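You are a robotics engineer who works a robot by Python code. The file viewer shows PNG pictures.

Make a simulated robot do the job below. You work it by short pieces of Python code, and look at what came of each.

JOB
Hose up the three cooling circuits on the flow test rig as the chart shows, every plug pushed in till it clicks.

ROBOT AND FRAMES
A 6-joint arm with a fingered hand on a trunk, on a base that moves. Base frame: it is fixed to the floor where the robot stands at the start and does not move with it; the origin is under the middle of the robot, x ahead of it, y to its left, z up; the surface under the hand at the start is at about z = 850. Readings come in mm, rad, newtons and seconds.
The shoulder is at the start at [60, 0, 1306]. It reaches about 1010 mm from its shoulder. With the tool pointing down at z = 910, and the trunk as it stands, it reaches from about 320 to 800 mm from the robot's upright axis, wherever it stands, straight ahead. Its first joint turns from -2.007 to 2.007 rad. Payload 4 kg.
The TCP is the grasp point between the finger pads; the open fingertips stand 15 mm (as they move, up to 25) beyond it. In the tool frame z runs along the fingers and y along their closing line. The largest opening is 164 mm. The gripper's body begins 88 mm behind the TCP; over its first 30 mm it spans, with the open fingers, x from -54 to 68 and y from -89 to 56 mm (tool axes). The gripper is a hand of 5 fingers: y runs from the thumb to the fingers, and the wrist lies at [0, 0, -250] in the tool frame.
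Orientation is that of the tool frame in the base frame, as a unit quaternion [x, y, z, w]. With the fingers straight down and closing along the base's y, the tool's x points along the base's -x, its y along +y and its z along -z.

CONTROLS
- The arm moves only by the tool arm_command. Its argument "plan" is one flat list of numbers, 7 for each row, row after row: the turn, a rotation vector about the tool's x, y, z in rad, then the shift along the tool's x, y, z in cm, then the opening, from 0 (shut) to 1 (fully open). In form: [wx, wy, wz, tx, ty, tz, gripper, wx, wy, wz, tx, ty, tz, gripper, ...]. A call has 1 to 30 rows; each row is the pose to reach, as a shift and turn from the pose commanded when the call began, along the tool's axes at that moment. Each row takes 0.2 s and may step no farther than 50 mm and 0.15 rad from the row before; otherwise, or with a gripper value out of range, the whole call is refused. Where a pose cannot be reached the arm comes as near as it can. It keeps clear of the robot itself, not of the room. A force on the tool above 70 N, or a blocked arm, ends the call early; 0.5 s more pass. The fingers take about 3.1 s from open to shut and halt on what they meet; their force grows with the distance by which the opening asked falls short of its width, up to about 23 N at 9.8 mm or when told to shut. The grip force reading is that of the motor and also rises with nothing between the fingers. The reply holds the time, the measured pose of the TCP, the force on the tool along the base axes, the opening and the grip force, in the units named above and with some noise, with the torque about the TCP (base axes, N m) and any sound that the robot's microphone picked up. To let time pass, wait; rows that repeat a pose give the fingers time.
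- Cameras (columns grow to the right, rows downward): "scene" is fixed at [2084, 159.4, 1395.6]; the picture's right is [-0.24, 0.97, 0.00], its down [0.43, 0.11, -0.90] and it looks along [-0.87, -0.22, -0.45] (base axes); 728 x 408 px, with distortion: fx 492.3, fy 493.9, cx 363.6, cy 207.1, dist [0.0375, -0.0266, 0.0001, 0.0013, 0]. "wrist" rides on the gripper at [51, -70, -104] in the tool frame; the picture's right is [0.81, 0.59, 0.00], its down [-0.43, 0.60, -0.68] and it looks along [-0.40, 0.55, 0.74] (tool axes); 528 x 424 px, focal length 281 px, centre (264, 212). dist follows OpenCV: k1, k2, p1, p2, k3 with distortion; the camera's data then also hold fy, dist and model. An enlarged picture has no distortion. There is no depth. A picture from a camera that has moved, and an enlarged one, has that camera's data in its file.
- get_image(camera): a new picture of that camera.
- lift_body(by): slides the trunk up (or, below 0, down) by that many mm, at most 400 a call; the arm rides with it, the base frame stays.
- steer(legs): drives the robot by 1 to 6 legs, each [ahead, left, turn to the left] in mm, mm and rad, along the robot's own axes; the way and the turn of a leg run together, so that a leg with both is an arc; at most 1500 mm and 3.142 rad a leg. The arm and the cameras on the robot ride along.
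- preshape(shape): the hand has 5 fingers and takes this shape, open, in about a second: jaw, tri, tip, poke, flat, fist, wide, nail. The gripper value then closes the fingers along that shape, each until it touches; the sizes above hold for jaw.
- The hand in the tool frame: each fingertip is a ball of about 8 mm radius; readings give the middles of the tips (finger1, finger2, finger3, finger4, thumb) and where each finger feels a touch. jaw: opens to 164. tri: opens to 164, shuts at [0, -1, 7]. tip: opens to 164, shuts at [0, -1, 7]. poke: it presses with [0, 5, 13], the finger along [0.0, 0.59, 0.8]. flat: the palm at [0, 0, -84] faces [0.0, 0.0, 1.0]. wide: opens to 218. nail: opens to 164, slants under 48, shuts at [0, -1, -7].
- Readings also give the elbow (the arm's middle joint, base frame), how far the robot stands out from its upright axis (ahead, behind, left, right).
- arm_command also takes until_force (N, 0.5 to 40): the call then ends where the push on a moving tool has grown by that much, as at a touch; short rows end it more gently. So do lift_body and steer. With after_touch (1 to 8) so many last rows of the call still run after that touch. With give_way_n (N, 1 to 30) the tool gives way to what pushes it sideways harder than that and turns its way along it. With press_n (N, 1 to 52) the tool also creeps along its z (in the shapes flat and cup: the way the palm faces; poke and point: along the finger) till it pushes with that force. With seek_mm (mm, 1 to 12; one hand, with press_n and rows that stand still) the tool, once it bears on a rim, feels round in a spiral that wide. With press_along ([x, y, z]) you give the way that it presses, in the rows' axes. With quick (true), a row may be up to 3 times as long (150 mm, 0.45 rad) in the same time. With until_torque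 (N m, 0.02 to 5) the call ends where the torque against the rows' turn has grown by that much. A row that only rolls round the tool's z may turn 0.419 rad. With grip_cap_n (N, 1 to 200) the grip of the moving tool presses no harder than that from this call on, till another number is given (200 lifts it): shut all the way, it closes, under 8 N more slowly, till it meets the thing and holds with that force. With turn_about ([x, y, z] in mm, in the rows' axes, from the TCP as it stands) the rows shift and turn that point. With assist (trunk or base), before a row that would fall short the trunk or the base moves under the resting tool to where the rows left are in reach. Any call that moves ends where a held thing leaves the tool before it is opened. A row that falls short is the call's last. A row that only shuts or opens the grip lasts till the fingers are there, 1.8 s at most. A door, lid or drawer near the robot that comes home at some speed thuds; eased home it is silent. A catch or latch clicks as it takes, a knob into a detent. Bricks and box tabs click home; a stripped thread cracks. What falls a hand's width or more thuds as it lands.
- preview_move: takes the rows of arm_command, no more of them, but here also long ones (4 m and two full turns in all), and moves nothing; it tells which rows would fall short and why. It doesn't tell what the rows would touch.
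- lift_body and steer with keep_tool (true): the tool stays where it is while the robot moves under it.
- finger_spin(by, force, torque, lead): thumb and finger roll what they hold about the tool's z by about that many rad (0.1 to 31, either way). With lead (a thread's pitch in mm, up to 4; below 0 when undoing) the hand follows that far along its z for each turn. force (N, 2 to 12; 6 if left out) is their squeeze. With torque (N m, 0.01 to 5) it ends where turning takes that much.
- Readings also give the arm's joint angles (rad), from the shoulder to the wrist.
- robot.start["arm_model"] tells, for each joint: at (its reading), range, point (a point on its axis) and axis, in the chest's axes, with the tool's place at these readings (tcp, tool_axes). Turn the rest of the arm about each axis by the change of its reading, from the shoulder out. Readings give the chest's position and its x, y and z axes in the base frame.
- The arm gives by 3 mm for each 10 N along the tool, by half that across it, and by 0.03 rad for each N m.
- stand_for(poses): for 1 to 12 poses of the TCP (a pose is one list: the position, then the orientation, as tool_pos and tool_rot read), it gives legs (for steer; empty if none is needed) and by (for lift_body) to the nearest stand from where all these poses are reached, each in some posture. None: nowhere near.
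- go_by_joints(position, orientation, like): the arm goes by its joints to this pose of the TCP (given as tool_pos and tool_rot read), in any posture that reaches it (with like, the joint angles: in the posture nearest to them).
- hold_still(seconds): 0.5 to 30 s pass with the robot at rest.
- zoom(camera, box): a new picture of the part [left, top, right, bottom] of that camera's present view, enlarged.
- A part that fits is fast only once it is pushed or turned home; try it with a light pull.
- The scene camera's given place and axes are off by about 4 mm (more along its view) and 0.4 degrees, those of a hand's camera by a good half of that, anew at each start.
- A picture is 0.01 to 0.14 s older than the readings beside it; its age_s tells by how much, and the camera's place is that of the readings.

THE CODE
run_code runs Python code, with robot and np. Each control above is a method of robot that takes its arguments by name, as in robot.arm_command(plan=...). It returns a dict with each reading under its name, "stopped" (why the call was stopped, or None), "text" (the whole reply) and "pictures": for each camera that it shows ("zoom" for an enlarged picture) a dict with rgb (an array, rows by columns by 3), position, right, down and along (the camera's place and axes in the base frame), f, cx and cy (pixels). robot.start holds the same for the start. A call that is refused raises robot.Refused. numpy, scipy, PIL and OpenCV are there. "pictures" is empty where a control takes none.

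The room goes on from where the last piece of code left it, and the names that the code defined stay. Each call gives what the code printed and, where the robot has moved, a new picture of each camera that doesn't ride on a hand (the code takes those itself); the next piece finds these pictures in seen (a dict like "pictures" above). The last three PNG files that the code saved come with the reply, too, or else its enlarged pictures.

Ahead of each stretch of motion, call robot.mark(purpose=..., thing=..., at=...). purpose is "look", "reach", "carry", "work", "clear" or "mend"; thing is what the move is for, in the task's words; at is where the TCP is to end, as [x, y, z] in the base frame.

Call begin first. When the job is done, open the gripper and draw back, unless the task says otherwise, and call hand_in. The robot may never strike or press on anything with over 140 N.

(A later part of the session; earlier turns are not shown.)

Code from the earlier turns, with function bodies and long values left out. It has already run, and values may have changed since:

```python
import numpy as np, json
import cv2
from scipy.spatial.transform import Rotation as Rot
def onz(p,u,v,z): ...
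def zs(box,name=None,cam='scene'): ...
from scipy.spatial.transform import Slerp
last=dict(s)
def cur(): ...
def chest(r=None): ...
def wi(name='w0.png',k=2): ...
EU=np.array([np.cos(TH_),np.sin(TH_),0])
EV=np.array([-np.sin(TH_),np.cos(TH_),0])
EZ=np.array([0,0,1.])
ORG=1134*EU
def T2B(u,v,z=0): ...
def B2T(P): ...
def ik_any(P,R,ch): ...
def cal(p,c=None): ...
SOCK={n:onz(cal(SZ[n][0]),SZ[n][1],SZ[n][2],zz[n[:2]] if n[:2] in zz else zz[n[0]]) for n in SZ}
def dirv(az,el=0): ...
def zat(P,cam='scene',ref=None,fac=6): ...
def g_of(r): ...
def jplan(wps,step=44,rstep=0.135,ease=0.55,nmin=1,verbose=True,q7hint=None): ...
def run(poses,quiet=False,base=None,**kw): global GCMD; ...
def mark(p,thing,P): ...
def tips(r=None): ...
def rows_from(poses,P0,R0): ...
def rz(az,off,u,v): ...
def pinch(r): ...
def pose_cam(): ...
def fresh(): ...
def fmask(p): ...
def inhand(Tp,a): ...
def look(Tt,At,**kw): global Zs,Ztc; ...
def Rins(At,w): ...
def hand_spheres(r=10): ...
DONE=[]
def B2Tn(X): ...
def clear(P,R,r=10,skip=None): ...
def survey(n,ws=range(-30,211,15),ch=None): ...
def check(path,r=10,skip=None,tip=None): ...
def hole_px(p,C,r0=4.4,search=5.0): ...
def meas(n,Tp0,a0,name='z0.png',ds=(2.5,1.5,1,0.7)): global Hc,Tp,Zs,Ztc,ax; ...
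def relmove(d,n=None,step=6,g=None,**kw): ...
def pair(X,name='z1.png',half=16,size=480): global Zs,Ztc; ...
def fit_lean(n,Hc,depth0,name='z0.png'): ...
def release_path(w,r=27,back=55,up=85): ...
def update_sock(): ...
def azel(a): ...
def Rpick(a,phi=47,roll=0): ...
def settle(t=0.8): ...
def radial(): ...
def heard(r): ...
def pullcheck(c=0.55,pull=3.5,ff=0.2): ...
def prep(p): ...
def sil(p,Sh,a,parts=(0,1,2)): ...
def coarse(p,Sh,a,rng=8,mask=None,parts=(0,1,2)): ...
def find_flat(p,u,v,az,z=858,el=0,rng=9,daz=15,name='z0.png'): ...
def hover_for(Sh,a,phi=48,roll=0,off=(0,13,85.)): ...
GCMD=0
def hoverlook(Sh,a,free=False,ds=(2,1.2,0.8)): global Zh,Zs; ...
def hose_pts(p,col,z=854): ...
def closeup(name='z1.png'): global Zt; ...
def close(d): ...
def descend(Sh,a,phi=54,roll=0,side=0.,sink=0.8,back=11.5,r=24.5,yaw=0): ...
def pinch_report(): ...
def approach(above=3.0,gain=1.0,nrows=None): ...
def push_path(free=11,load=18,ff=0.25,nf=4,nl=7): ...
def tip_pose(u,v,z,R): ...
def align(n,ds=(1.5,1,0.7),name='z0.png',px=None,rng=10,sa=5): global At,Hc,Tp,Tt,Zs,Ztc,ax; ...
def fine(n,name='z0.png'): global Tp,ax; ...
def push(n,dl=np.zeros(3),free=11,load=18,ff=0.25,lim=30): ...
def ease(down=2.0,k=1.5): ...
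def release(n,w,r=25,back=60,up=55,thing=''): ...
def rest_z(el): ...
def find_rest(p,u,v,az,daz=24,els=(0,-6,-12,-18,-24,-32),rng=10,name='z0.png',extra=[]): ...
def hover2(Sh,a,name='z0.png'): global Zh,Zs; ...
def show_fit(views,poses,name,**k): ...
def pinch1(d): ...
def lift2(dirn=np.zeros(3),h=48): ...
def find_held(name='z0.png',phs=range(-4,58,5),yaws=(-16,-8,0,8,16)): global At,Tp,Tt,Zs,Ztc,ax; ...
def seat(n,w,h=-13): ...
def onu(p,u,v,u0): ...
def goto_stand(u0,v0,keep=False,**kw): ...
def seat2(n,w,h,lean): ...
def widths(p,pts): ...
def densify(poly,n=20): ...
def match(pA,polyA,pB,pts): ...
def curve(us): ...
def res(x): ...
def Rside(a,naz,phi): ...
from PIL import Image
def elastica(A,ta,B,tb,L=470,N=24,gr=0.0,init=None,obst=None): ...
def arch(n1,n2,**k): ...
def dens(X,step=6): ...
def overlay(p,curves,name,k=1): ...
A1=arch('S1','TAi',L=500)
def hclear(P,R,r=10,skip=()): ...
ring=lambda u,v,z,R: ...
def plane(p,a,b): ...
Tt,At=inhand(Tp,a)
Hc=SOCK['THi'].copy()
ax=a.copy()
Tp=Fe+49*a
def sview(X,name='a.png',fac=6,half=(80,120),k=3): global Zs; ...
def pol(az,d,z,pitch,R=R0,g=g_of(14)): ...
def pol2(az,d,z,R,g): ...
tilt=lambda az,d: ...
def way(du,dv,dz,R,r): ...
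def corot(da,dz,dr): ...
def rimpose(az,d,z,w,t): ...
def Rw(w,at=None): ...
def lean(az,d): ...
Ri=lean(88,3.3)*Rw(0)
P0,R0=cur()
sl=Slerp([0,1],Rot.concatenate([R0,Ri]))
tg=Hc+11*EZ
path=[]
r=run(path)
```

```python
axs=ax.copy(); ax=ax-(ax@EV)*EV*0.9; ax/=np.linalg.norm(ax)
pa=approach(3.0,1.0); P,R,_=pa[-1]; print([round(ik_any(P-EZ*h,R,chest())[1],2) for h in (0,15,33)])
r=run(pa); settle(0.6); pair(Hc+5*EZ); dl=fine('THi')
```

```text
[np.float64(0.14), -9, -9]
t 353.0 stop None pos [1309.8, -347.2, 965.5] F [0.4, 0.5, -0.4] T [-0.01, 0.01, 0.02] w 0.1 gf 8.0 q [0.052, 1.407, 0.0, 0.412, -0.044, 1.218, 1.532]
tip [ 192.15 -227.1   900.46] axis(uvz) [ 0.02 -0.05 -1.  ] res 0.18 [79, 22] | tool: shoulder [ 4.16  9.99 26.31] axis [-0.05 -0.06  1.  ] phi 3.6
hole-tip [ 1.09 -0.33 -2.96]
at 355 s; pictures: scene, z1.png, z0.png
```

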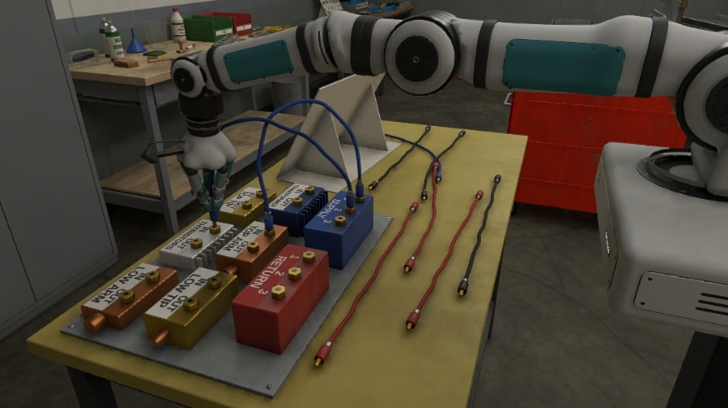

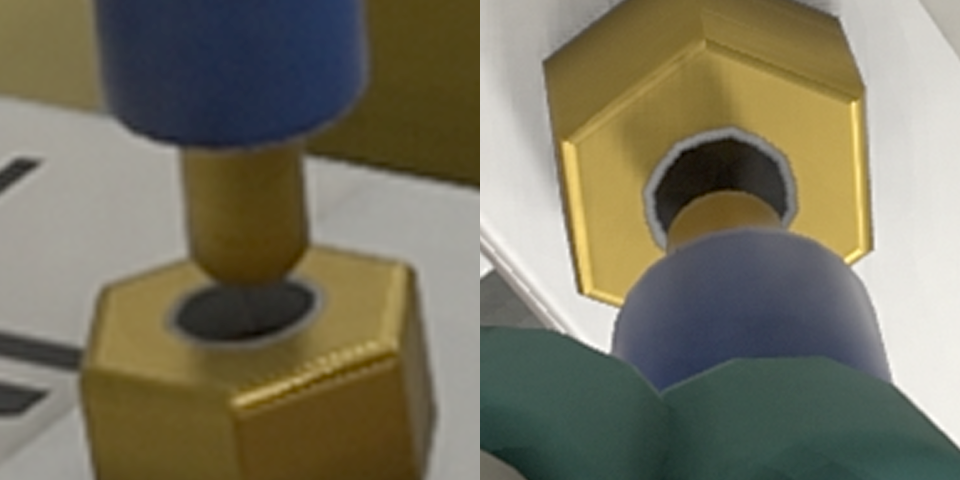

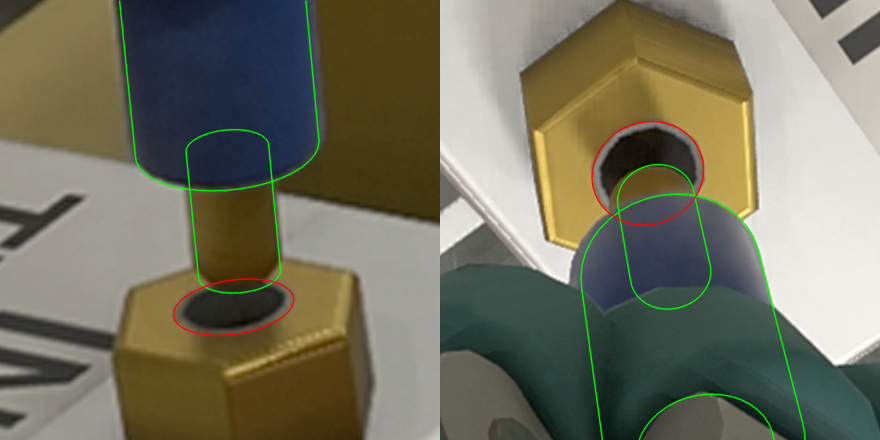

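```python
P0,R0=cur(); pv=robot.preview_move(plan=rows_from([(P+np.r_[dl[:2],0],R,g) for P,R,g in push_path(12,21,0.05)],P0,R0)); print(pv['text'][:600])
```

```text
every row is in reach
fingertips at the last pose, as now bent (base frame): [[1311.0, -354.0, 923.0], [1302.0, -359.0, 926.0], [1303.0, -342.0, 920.0], [1313.0, -339.0, 920.0], [1318.0, -347.0, 923.0]]
at 357 s; pictures: scene
```

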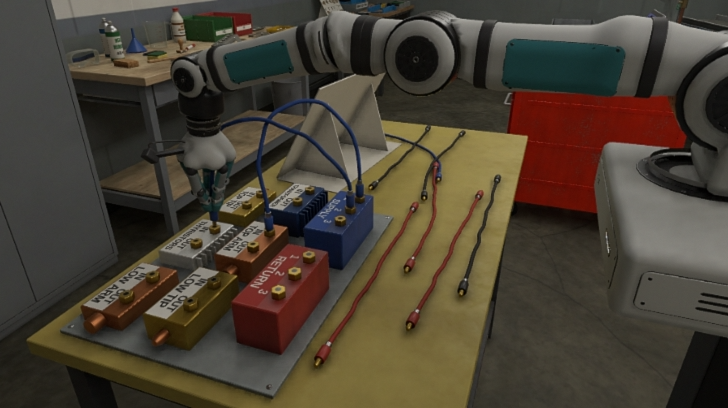

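```python
mark('work','blue plug into THYRISTORS IN',cur()[0]-20*EZ)
r=push('THi',np.r_[dl[:2],0],free=12,load=21,ff=0.08)
```

```text
t 360.1 stop None pos [1311.4, -348.2, 943.4] F [0.4, -0.3, 18.8] T [-0.05, 0.22, 0.0] w 0.1 gf 7.7 q [0.045, 1.45, 0.0, 0.391, -0.063, 1.185, 1.546]
HEARD ['heard: snap'] moved [  0.7  -1.8 -20.9] [[6.6, 0.8, 10.7], [14.1, 8.0, 7.9], [-3.6, 8.8, 11.0], [-7.7, -0.6, 10.6], [0.0, -7.2, 10.3]] None
at 361 s; pictures: scene, z1.png
```

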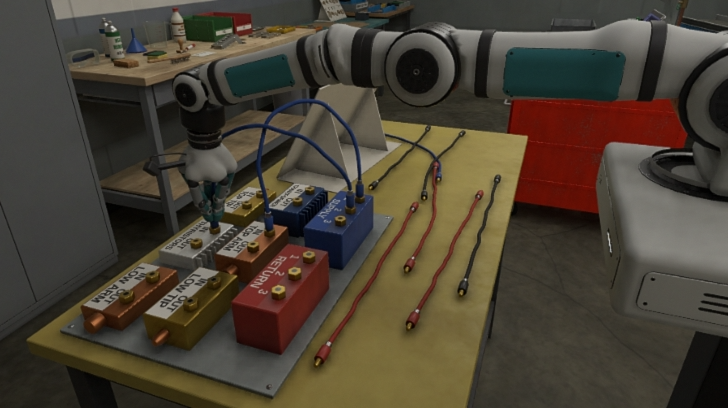

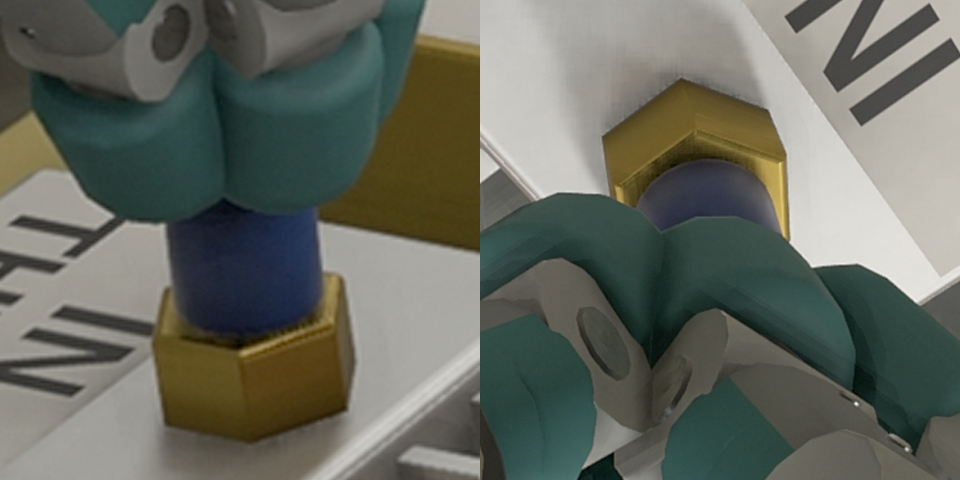

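```python
r=pullcheck(c=0.8,pull=4.5,ff=0.05); pair(Hc+8*EZ,half=28)
if last['force'][2]<-1.5 and not heard(r):
    DONE.append('THi')
    P0,R0=cur()
    mark('clear','blue hose at THYRISTORS IN',P0+110*EU)
    run([way(0,0,-4,R0,30)],grip_cap_n=200)
    rl=lambda d:R0*Rot.from_rotvec([0,0,np.radians(d)])
    path=[way(d,0.12*d,-4,lean(88,min(d/25,2))*rl(min(25,max(0,d-20)*0.5)),30) for d in range(6,85,6)]
    check(path,skip='THi'); r=run(path,until_force=4); print(heard(r)); settle(0.6); fresh()
    Wr=cal(wi('a.png')); Zs=cal(zs([100,60,430,290],'b.png'))
```

```text
t 363.9 stop None pos [1311.4, -347.3, 948.8] F [-0.1, -2.6, -4.9] T [0.01, -0.02, 0.01] w 0.1 gf 7.8 q [0.047, 1.424, 0.0, 0.421, -0.054, 1.194, 1.541]
moved [0.  0.9 5.4] []
t 365.2 stop None pos [1312.3, -346.9, 947.2] F [1.8, -1.3, -0.9] T [-0.02, 0.04, -0.03] w 24.1 gf 0.0 q [0.047, 1.433, 0.0, 0.41, -0.052, 1.192, 1.541]
min clearance (29, 'TA') at row 14 of 14
t 366.9 stop stopped in row 5: the force on the tool changed by as much as was asked; the commanded pose now lies on the row's line, as far along as the tool got pos [1325.5, -346.7, 944.8] F [-3.6, -1.0, 0.0] T [-0.01, 0.06, -0.07] w 43.2 gf 0.1 q [0.028, 1.391, 0.0, 0.496, -0.063, 1.141, 1.578]
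[]
at 367 s; pictures: scene, z1.png, a.png, b.png
```

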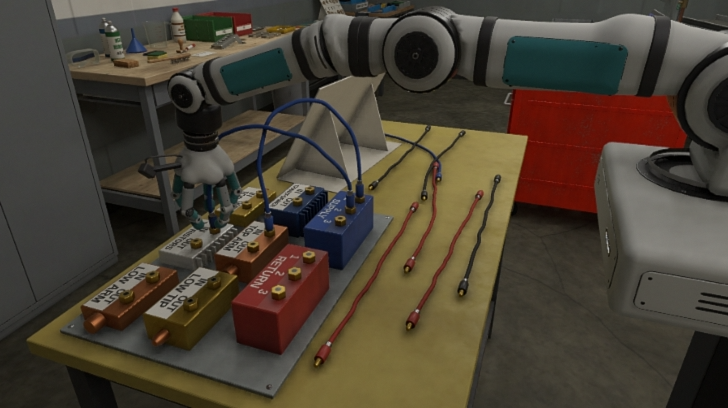

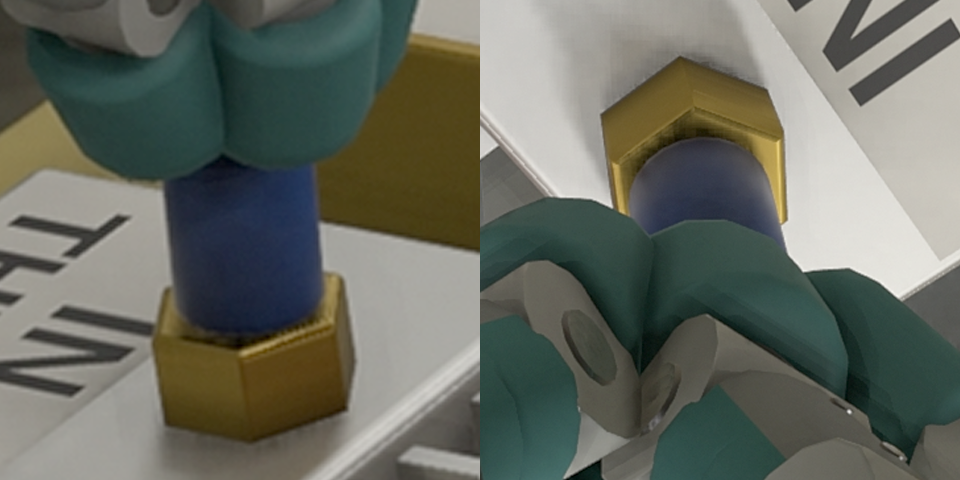

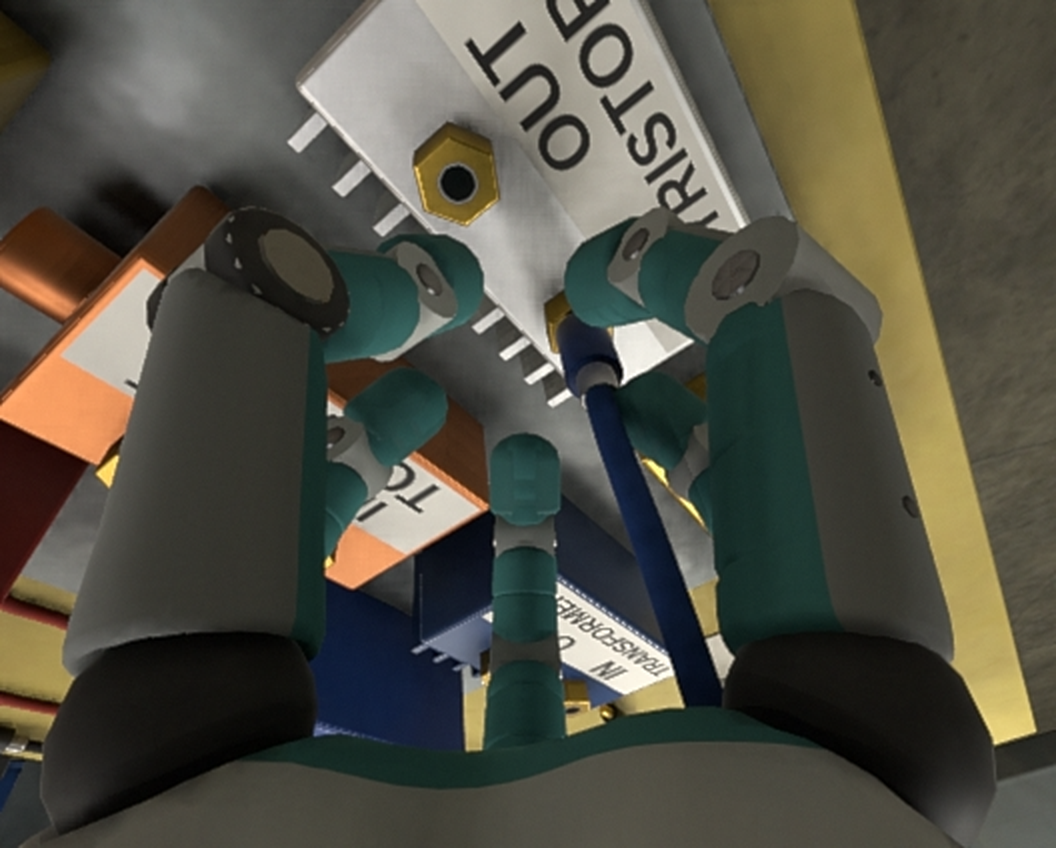

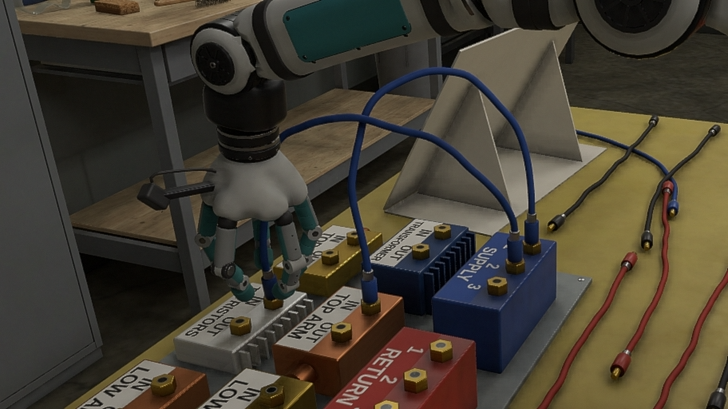

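```python
P0,R0=fresh(); print(R0.inv().apply(SOCK['THi']+33*EZ-P0),azel(R0.apply([0,1,0])))
path=[way(-1,-3,2,R0,37),way(1,-6,4,R0,40)]+[way(d,-6-min(d,30)*0.05+max(0,d-40)*0.25,4,R0,40) for d in range(6,80,5)]
check(path,skip='THi'); print([round(ik_any(P,R,chest())[1],2) for P,R,g in path[::3]])
r=run(path,until_force=5); print(heard(r)); settle(0.6); fresh()
Wr=cal(wi('a.png')); Zs=cal(zs([100,60,430,290],'b.png'))
```

```text
[11.82 24.61 17.05] (np.float64(179.11793466298437), np.float64(3.3195787379991977))
min clearance (28, 'TA') at row 15 of 17
[np.float64(0.23), np.float64(0.18), np.float64(0.16), np.float64(0.15), np.float64(0.21), np.float64(0.25)]
t 371.5 stop None pos [1403.4, -354.1, 947.4] F [0.2, 0.7, 0.7] T [0.0, 0.02, -0.01] w 62.7 gf 0.0 q [-0.073, 1.391, 0.0, 0.489, -0.072, 1.155, 1.679]
[]
at 371 s; pictures: scene, a.png, b.png
```

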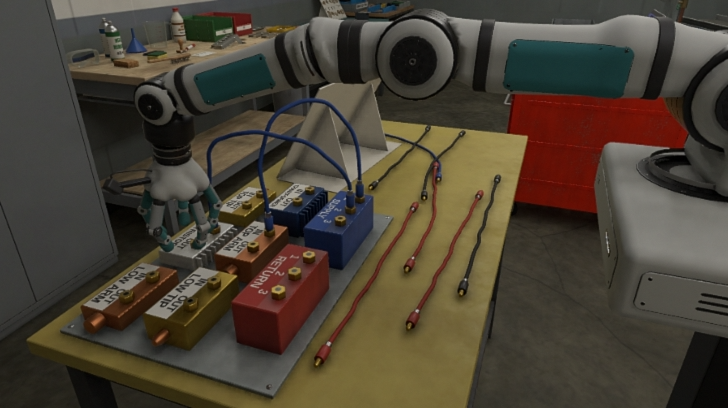

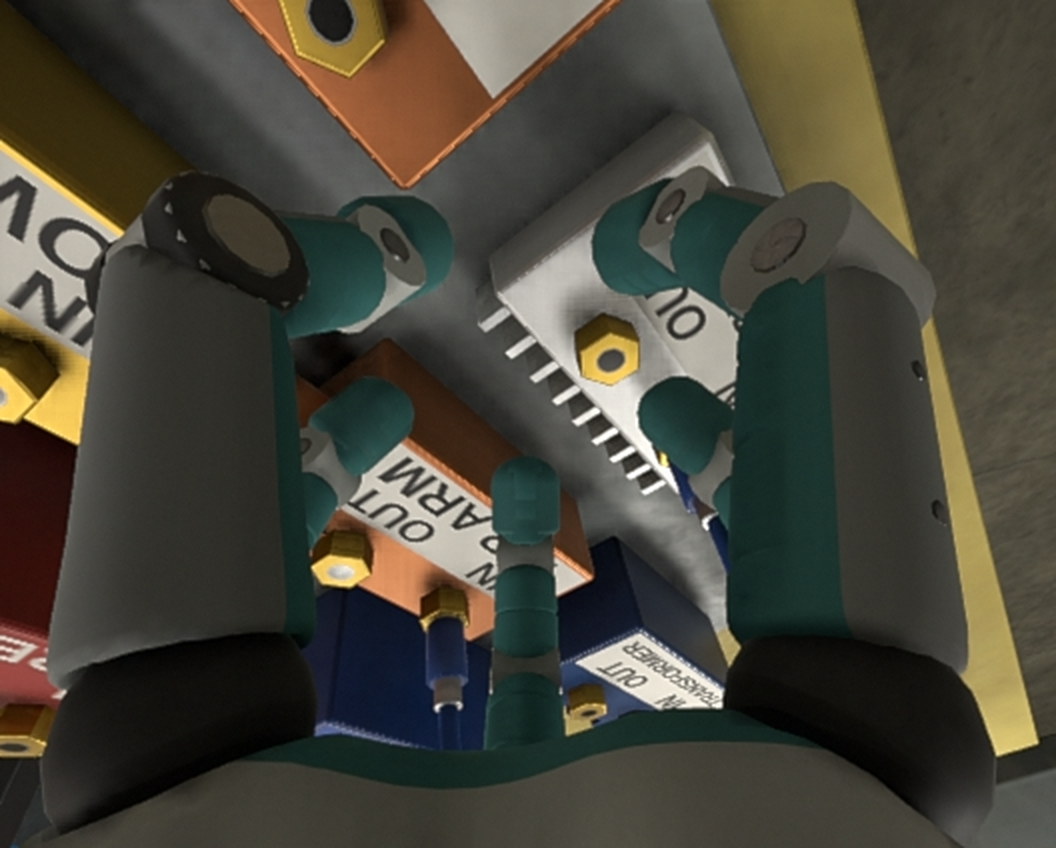

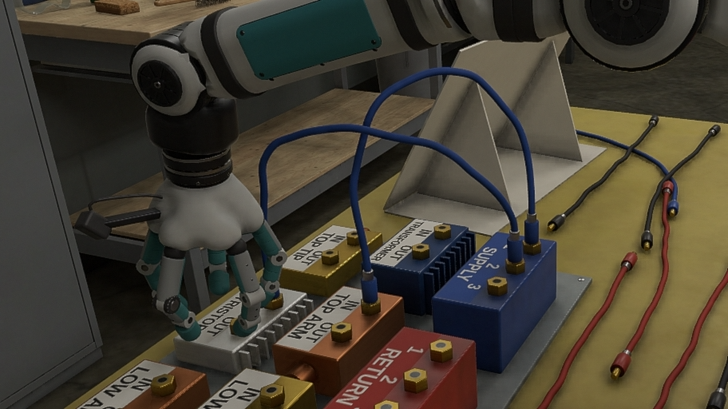

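```python
def topview(u0=-800,u1=540,v0=-120,v1=345,z=855,s=1.0,name='a.png',grid=True):
    tiles=[]
    for l in range(280,560,100):
        for t_ in range(105,400,55):
            tiles.append(cal(zs([l,min(t_,340),l+121,min(t_,340)+68],None)))
    U,V=np.meshgrid(np.arange(u0,u1,1/s),np.arange(v1,v0,-1/s)); X=ORG+U[...,None]*EU+V[...,None]*EV+z*EZ
    out=np.zeros(U.shape+(3,),np.float32); W=np.zeros(U.shape,np.float32)
    for p in tiles:
        D=X-p['position']; zz=D@p['along']; x=(D@p['right'])/zz*p['f']+p['cx']; y=(D@p['down'])/zz*p['f']+p['cy']
        h,w=p['rgb'].shape[:2]; wt=np.clip(np.minimum(np.minimum(x,w-1-x),np.minimum(y,h-1-y)),0,30).astype(np.float32)
        if wt.max()<=0: continue
        out+=cv2.remap(p['rgb'],x.astype(np.float32),y.astype(np.float32),cv2.INTER_LINEAR)*wt[...,None]; W+=wt
    im=(255*(out/np.maximum(W,1e-3)[...,None]/255)**0.7).astype(np.uint8); raw=im.copy()
    if grid:
        for u in range(int(np.ceil(u0/100))*100,u1,100): cv2.line(im,(int((u-u0)*s),0),(int((u-u0)*s),12),(255,255,255),1); cv2.putText(im,str(u),(int((u-u0)*s)+2,24),0,0.45,(255,255,255),1)
        for v in range(int(np.ceil(v0/100))*100,v1,100):
            cv2.putText(im,str(v),(2,int((v1-v)*s)-2),0,0.45,(255,255,255),1)
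            for u in range(int(np.ceil(u0/100))*100,u1,100): cv2.drawMarker(im,(int((u-u0)*s),int((v1-v)*s)),(255,255,255),0,7)
    Image.fromarray(im).save(name); return raw
TV=topview(s=1.15)
```

```text
at 371 s; pictures: a.png
```

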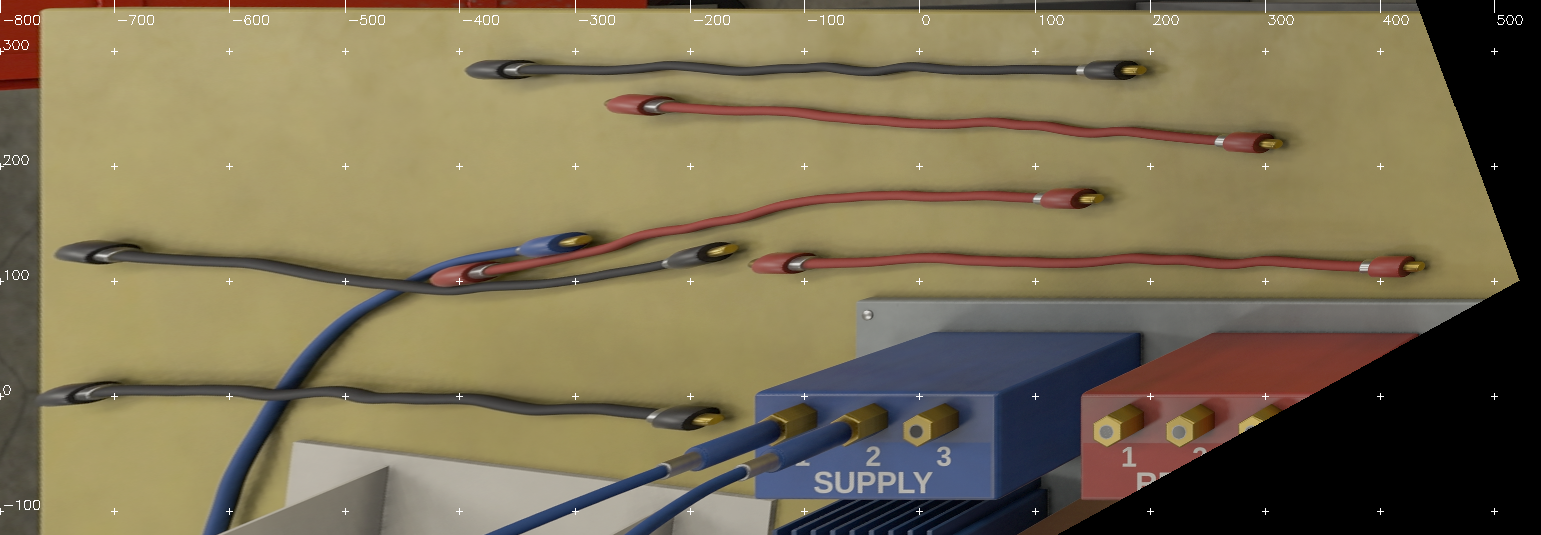

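```python
HOS={'B1':dens(arch('S1','TAi',L=495))}
ob=np.c_[dens(A1,10),np.full(len(dens(A1,10)),4.)]
s=np.linspace(0,1,25)[:,None]; Aa,Bb=SOCK['S2']+36*EZ,SOCK['THi']+36*EZ
init=(1-s)**3*Aa+3*s*(1-s)**2*(Aa+200*EZ+70*EU)+3*s*s*(1-s)*(Bb+200*EZ+50*EU)+s**3*Bb
HOS['B2']=dens(elastica(Aa,EZ,Bb,EZ,L=485,init=init,obst=ob))
overlay(cal(zs([100,60,430,290],None)),[(HOS['B1'][::3],(0,255,0)),(HOS['B2'][::3],(255,255,0))],'b.png',2)
Zs=zat(T2B(405,114,858)); x=find_flat(Zs,394,114,0); Sh,a=T2B(x[0],x[1],858),dirv(x[2])
for roll in (-7,0,7):
    R,nn=Rpick(a,54,roll); Pg=Sh-11.5*a-R.apply([0,0.809*23.8,6.3]); S=hand_spheres(24.5); X=B2Tn(Pg+R.apply(S[:,:3])); low=X[:,2]-S[:,3]<936
    print(roll,(X[low,1]-S[low,3]).min(),hclear(Pg,R,24.5),ik_any(Pg,R,chest())[1])
```

```text
plug shoulder u,v,az,z,el [399.49 114.85   0.38 858.     0.01] res 0.14 [128]
-7 56.1173469259824 {'B1': (170, 241), 'B2': (133, 262)} 0.5096755631581278
0 48.57756231511226 {'B1': (157, 229), 'B2': (118, 259)} 0.5904707910764257
7 41.86099636861579 {'B1': (137, 218), 'B2': (105, 257)} 0.6463478380609673
at 371 s; pictures: b.png, z0.png
```

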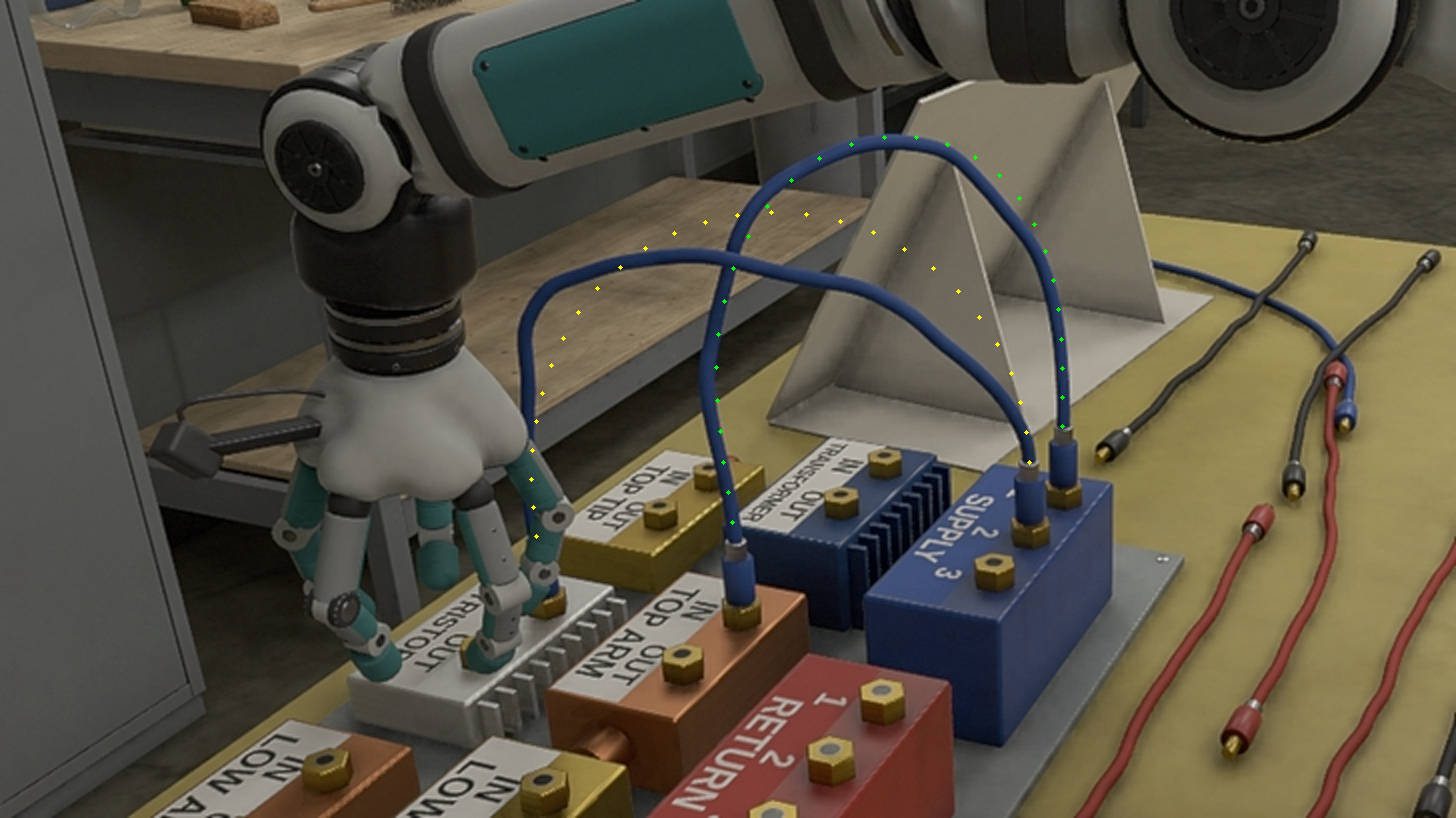

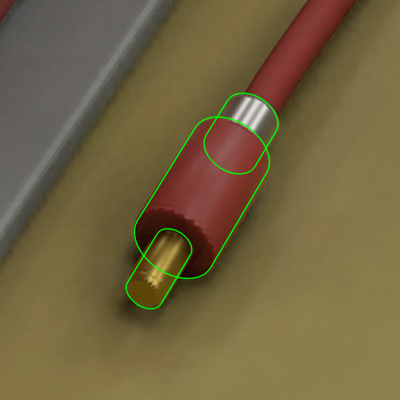

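```python
Ph,Rp=hover_for(Sh,a,52,roll=-7,off=(0,13,80)); P0,R0=cur(); sl=Slerp([0,1],Rot.concatenate([R0,Rp]))
wps=[(T2B(345,-170,1000),sl(0.05),g_of(36)),(T2B(375,-10,1030),sl(0.45),g_of(34)),(T2B(360,95,975),sl(0.9),g_of(34)),(Ph,Rp,g_of(36))]
path=jplan(wps); check(path); print([hclear(P,R,36) for P,R,g in path[::2]])
mark('reach','red hose, first plug',Ph)
r=run(path); print(heard(r)); settle(0.8); fresh()
Wr=cal(wi('a.png')); Zh=zat(Sh+10*a,'wrist',Wr,fac=3.2); Zs=zat(Sh)
x=find_flat(Zh,*B2T(Sh)[:2],azel(a)[0],rng=6,daz=6,name=None); Sh,a=T2B(x[0],x[1],858),dirv(x[2]); show_fit([Zh,Zs],[(Sh,a)]*2,'z0.png')
```

```text
rows 13 joint margins [1.82 0.91 0.44 1.63 0.26 1.27] q end [0.12 0.72 0.   2.12 1.24 0.72 0.27]
min clearance (11, 'R') at row 11 of 13
[{'B1': (78, 208), 'B2': (52, 171)}, {'B1': (89, 225), 'B2': (93, 215)}, {'B1': (105, 217), 'B2': (123, 233)}, {'B1': (114, 213), 'B2': (160, 243)}, {'B1': (131, 209), 'B2': (153, 241)}, {'B1': (124, 203), 'B2': (126, 219)}, {'B1': (132, 214), 'B2': (118, 220)}]
t 375.2 stop None pos [1500.2, -25.8, 926.6] F [-0.5, 0.1, -0.6] T [0.03, 0.0, -0.02] w 55.6 gf 0.1 q [0.117, 0.724, 0.0, 2.11, 1.243, 0.723, 0.272]
[]
plug shoulder u,v,az,z,el [397.77 111.52  -0.44 858.    -0.  ] res 0.3 [155]
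at 375 s; pictures: scene, a.png, z0.png
```

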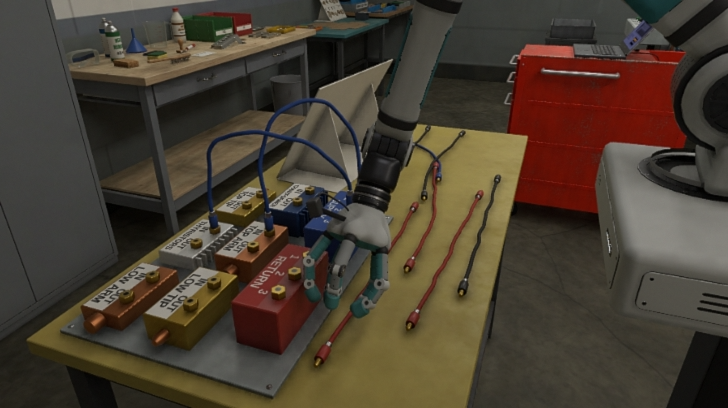

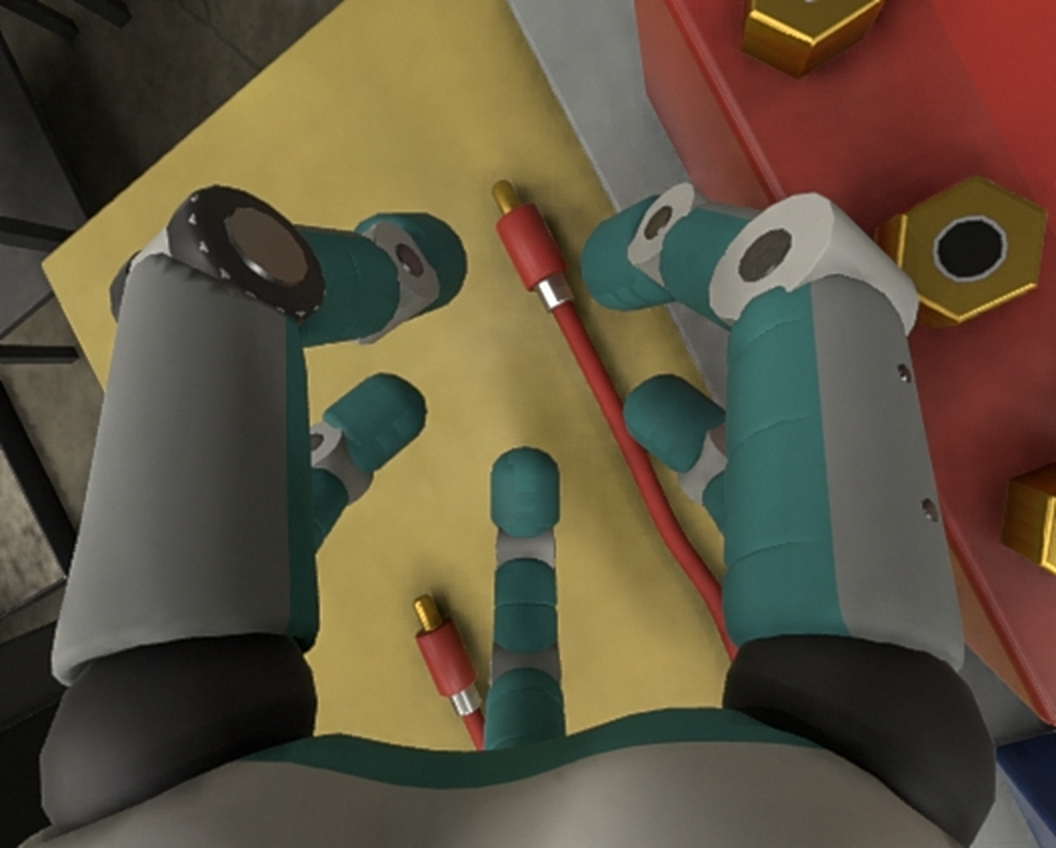

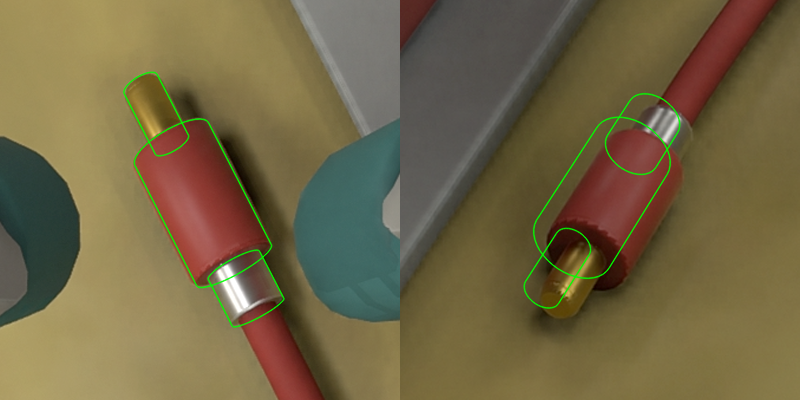

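```python
print('R2 hole seen at',B2T(onz(Wr,970/2-0.25,247/2-0.25,947.5)),'map',B2T(SOCK['R2']))
print('block foot',B2T(onz(Wr,650/2,100/2,855)),B2T(onz(Wr,700/2,180/2,855)),'top edge',B2T(onz(Wr,700/2,75/2,935.6)),B2T(onz(Wr,1030/2,680/2,935.6)))
path,nn=descend(Sh,a,phi=54,roll=-7,sink=-0.6,back=11.5); print([clear(P,R,8+82*g) for P,R,g in path])
```

```text
R2 hole seen at [346.17  35.27 947.5 ] map [344.72  37.84 947.5 ]
block foot [433.05  53.8  855.  ] [401.24  51.78 855.  ] top edge [399.5   55.63 935.6 ] [266.02  54.57 935.6 ]
[(8, 'R'), (7, 'R'), (4, 'R'), (-3, 'R'), (-4, 'R'), (-4, 'R'), (-4, 'R')]
at 375 s; pictures: none, as the robot has not moved
```

```python
def land(path,Sh,a,nn,back=11.5,thing=''):
    mark('reach',thing,path[-1][0])
    r=run(path); print(r['fingertips'],r.get('touch'),heard(r)); fresh(); tp=tips(); closeup('z1.png')
    m=(tp[1]+tp[2])/2-(Sh-back*a); print('tips z',tp[1][2].round(1),tp[2][2].round(1),'ahead %.1f side %.1f down %.1f'%(m@a,m@np.cross(nn,a),m@nn)); return r
r=land(path,Sh,a,nn,thing='red hose, first plug')
```

```text
t 377.1 stop None pos [1535.3, -32.3, 878.1] F [0.2, -0.4, 0.4] T [-0.01, -0.02, 0.01] w 32.7 gf 0.1 q [0.012, 0.848, 0.0, 2.061, 1.417, 0.637, 0.183]
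[[23.0, -7.6, 6.5], [13.9, 19.7, 6.3], [-13.7, 19.1, 6.6], [-22.7, -7.2, 6.0], [0.2, -23.1, 7.6]] None []
tips z 860.7 857.5 ahead -2.6 side -3.6 down -1.5
at 377 s; pictures: scene, z1.png
```

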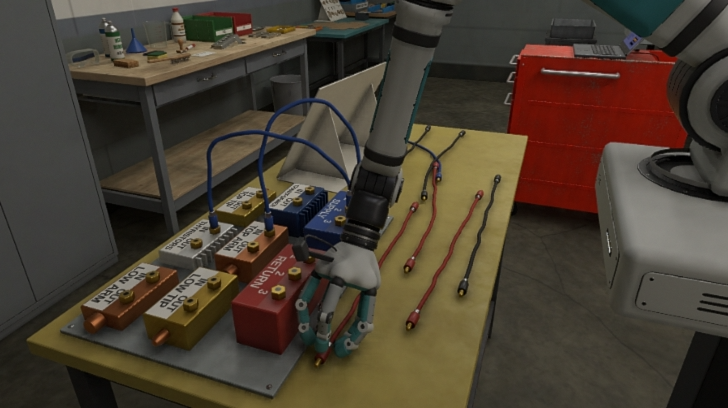

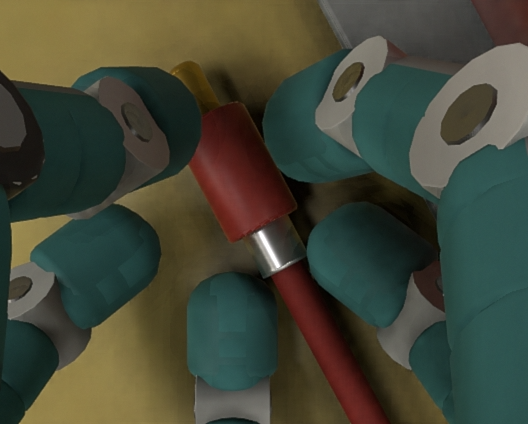

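```python
def lift3(dirn=np.zeros(3),h=48,rend=9):
    P0,R0=cur(); W=[(2,16.5),(7,16.5),(15,16.5),(24,14),(32,12),(39,10.5),(45,9),(48,9)]
    r=run([(P0+(EZ+dirn*min(1,z/20))*z*h/48,R0,g_of(max(rr,rend))) for z,rr in W],grip_cap_n=8); print(r['fingertips'],r.get('touch')); return r
r=pinch1(-EZ*3.6); fresh(); closeup('a.png')
f=np.array(r['fingertips']); sp=np.linalg.norm(f[1]-f[2]); print('spacing',sp)
if sp>21.5:
    mark('carry','red plug to RETURN 1',SOCK['R1']+60*EZ)
    r=lift3(EV*0.25,h=60,rend=11); settle(0.7); find_held()
```

```text
t 378.3 stop None pos [1536.5, -35.6, 872.9] F [-0.5, 0.7, -0.5] T [-0.03, 0.02, 0.0] w 21.7 gf 0.1 q [0.009, 0.86, 0.0, 2.053, 1.424, 0.637, 0.178]
[[13.7, -3.5, 5.4], [10.9, 13.4, 6.0], [-11.1, 12.3, 5.3], [-14.1, -4.4, 5.4], [0.4, -15.7, 4.9]] None
spacing 22.038602496528675
t 380.8 stop None pos [1539.1, -19.8, 933.2] F [0.0, 0.0, 0.2] T [-0.02, 0.01, 0.0] w 9.0 gf 4.6 q [0.007, 0.674, 0.0, 2.171, 1.335, 0.649, 0.291]
[[8.9, -3.2, 5.1], [10.9, 9.8, 7.2], [-11.0, 9.1, 6.9], [-9.8, -2.9, 5.9], [0.2, -11.3, 6.0]] None
coarse 46 0 3.5 e 0.8
tip [443.77 129.22 908.86] axis(uvz) [ 0.97 -0.08 -0.23] res 0.24 [94, 45] | tool: shoulder [-2.55  2.53 15.97] axis [ 0.05 -0.65  0.76] phi 40.2
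spacing 21.9 behind shoulder 11.1 axis outside pinch by 0.5 side -3.0
at 381 s; pictures: scene, a.png, z0.png
```

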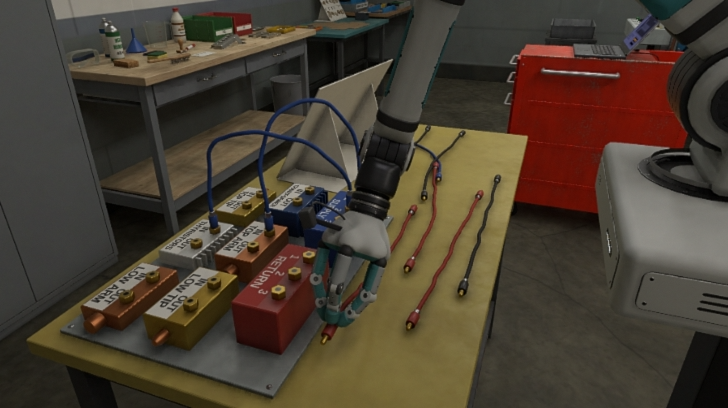

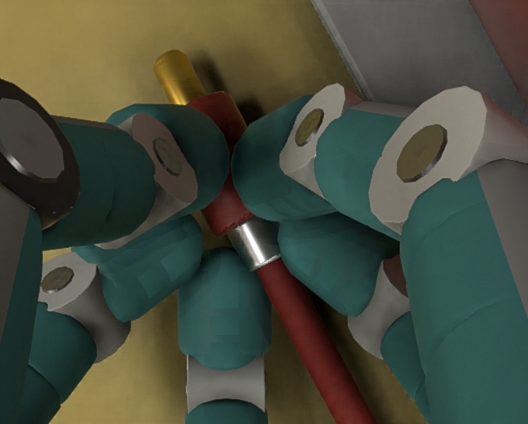

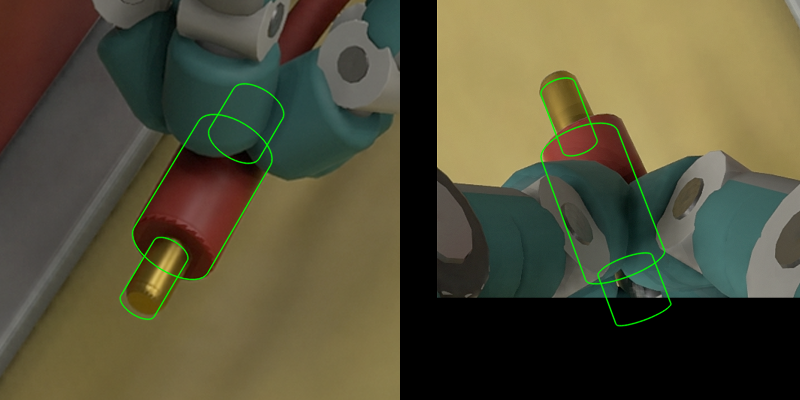

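```python
def goto_over(n,Ri,via,h=20,step=40,r=10,off=(0,0)):
    t=B2T(SOCK[n]); P0,R0=cur(); sl=Slerp([0,1],Rot.concatenate([R0,Ri]))
    wps=[tip_pose(u,v,z,sl(f)) for u,v,z,f in via]+[tip_pose(t[0]+off[0],t[1]+off[1],t[2]+h,Ri)]
    path=jplan(wps,step=step); check(path); hc=[hclear(P,R,r) for P,R,g in path]
    print({k:(min(c[k][0] for c in hc),min(c[k][1] for c in hc)) for k in hc[0]},'tip z',[int(B2T(P+R.apply(Tt))[2]) for P,R,g in path]); return path
Ri=Rw(352); print(clear(SOCK['R1']-13*EZ-Ri.apply(Tt),Ri,10,'R1'))
path=goto_over('R1',Ri,[(400,115,960,0.2),(330,70,990,0.75)])
```

```text
(10, 'R2*')
rows 13 joint margins [1.61 0.78 0.4  1.58 0.13 0.6 ] q end [-0.34  0.85  0.    1.5  -0.6   1.28  2.4 ]
min clearance (34, 'R') at row 1 of 13
{'B1': (123, 206), 'B2': (157, 253)} tip z [915, 936, 961, 954, 950, 952, 958, 968, 983, 991, 979, 970, 967]
at 381 s; pictures: none, as the robot has not moved
```

```python
path=goto_over('R1',Ri,[(415,120,955,0.15),(375,100,980,0.45),(325,65,990,0.8)]); print([B2T(P+R.apply(Tt)).round().tolist() for P,R,g in path])
tt=np.array([B2T(P+R.apply(Tt)) for P,R,g in path])
if (tt[tt[:,1]<70,2]>962).all():
    r=run(path); print(heard(r),r['fingertips']); settle(1.0); d=align('R1'); print(azel(ax))
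```

```text
rows 13 joint margins [1.61 0.74 0.39 1.58 0.13 0.6 ] q end [-0.34  0.85  0.    1.5  -0.6   1.28  2.4 ]
min clearance (35, 'R') at row 1 of 13
{'B1': (123, 206), 'B2': (157, 253)} tip z [916, 938, 954, 958, 966, 978, 984, 985, 987, 990, 982, 971, 967]
[[440.0, 127.0, 916.0], [428.0, 119.0, 938.0], [413.0, 123.0, 955.0], [402.0, 130.0, 958.0], [389.0, 122.0, 967.0], [377.0, 103.0, 978.0], [366.0, 91.0, 984.0], [353.0, 85.0, 985.0], [339.0, 77.0, 987.0], [323.0, 63.0, 990.0], [307.0, 49.0, 983.0], [296.0, 41.0, 972.0], [293.0, 38.0, 968.0]]
t 384.1 stop None pos [1433.8, -107.7, 1017.6] F [0.6, 0.4, -0.6] T [-0.01, -0.02, -0.02] w 6.9 gf 0.0 q [-0.346, 0.838, 0.0, 1.51, -0.595, 1.285, 2.396]
[] [[11.6, -4.9, 7.5], [9.2, 9.1, 7.3], [-8.8, 8.5, 7.0], [-10.3, -3.9, 6.7], [0.1, -13.3, 6.7]]
coarse 3.07 (4, -4) 0.45
tip [295.53  36.33 965.96] axis(uvz) [ 0.1   0.01 -1.  ] res 0.27 [69, 67] | tool: shoulder [-0.46  2.4  17.27] axis [ 0.02 -0.71  0.7 ] phi 45.6
spacing 18.0 behind shoulder 11.6 axis outside pinch by 2.8 side -0.9
hole [292.48  37.91 946.8 ] vs map [-0.03 -0.19 -0.7 ] e 0.55 r,score [(5.17, 0.4), (5.2, 0.41)] | hole-tip [ -3.06   1.58 -19.16] tilt 5.7
(np.float64(5.305294387793756), np.float64(-84.30281183502905))
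at 384 s; pictures: scene, z0.png
```

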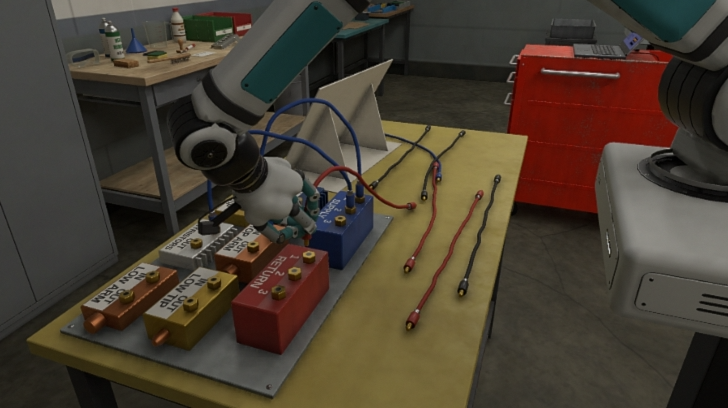

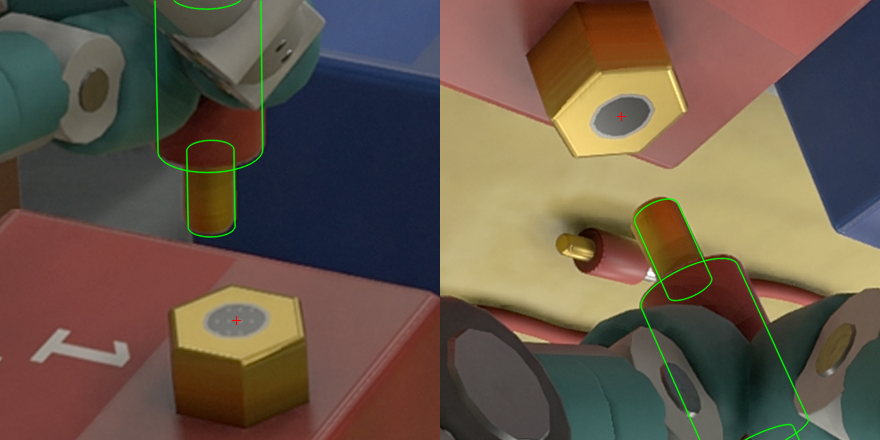

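```python
P0,R0=cur(); d_=np.r_[d[:2],-4]
r=run([(P0+d_*0.6,R0,g_of(9)),(P0+d_,R0,g_of(9))]); print(r['fingertips']); settle(1.5); d=align('R1'); print(azel(ax))
pa=approach(3.0,1.0); P,R,_=pa[-1]; print(clear(P-16*EZ,R,10,'R1'),[round(ik_any(P-EZ*h,R,chest())[1],2) for h in (0,15,33)])
```

```text
t 385.0 stop None pos [1432.7, -106.1, 1013.3] F [0.0, -0.4, -0.2] T [-0.01, -0.02, 0.02] w 0.0 gf 5.8 q [-0.342, 0.841, 0.0, 1.517, -0.597, 1.274, 2.402]
[[11.0, -2.0, 7.5], [10.7, 11.8, 8.9], [-9.6, 10.3, 8.4], [-11.3, -2.5, 10.5], [0.7, -7.0, 10.1]]
coarse 3.37 (0, 8) 0.14
tip [285.62  33.59 961.19] axis(uvz) [ 0.02 -0.09 -1.  ] res 0.24 [66, 76] | tool: shoulder [ 1.09  4.66 21.3 ] axis [ 0.13 -0.67  0.73] phi 42.5
spacing 20.4 behind shoulder 13.6 axis outside pinch by 3.8 side -1.3
hole [292.37  38.08 947.52] vs map [-0.13 -0.01  0.02] e 0.11 r,score [(5.16, 0.4), (5.17, 0.41)] | hole-tip [  6.75   4.5  -13.67] tilt 5.2
(np.float64(285.6939718599841), np.float64(-84.76568645251864))
(11, 'R2*') [np.float64(0.05), np.float64(0.06), np.float64(0.08)]
at 386 s; pictures: scene, z0.png
```

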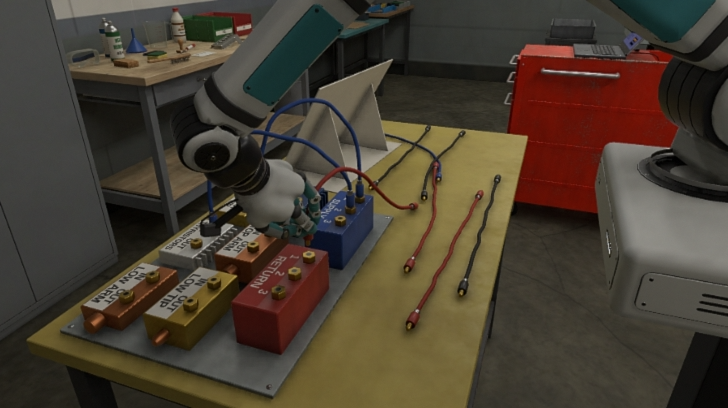

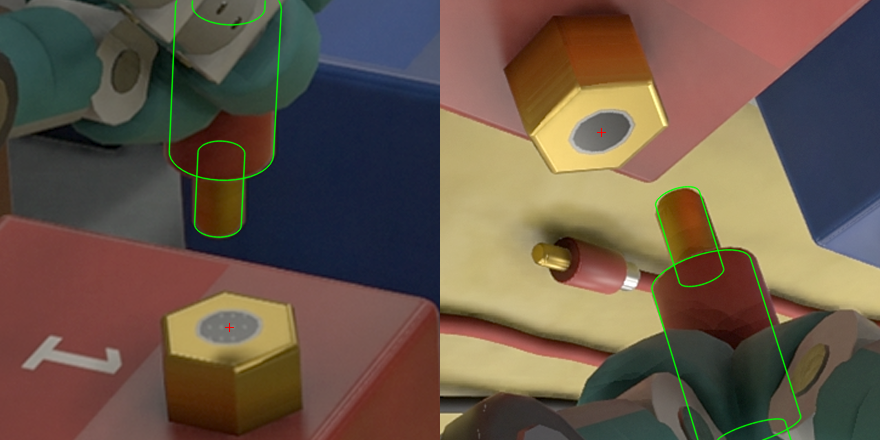

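```python
pa=approach(3.0,0.7); r=run(pa); print(r['fingertips']); settle(0.7); pair(Hc+5*EZ); dl=fine('R1')
```

```text
t 386.5 stop None pos [1440.3, -105.5, 1000.3] F [-0.7, 0.3, 0.3] T [0.01, -0.03, -0.01] w 0.0 gf 3.9 q [-0.354, 0.901, 0.0, 1.457, -0.579, 1.33, 2.372]
[[9.6, -1.7, 7.0], [9.9, 11.1, 8.5], [-9.6, 9.8, 8.8], [-9.2, -1.8, 11.0], [0.4, -8.9, 8.6]]
tip [292.29  39.23 949.06] axis(uvz) [ 0.07  0.01 -1.  ] res 0.21 [48, 60] | tool: shoulder [ 1.54  6.35 23.29] axis [ 0.09 -0.71  0.7 ] phi 45.4
hole-tip [ 0.09 -1.15 -1.54]
at 387 s; pictures: scene, z1.png, z0.png
```

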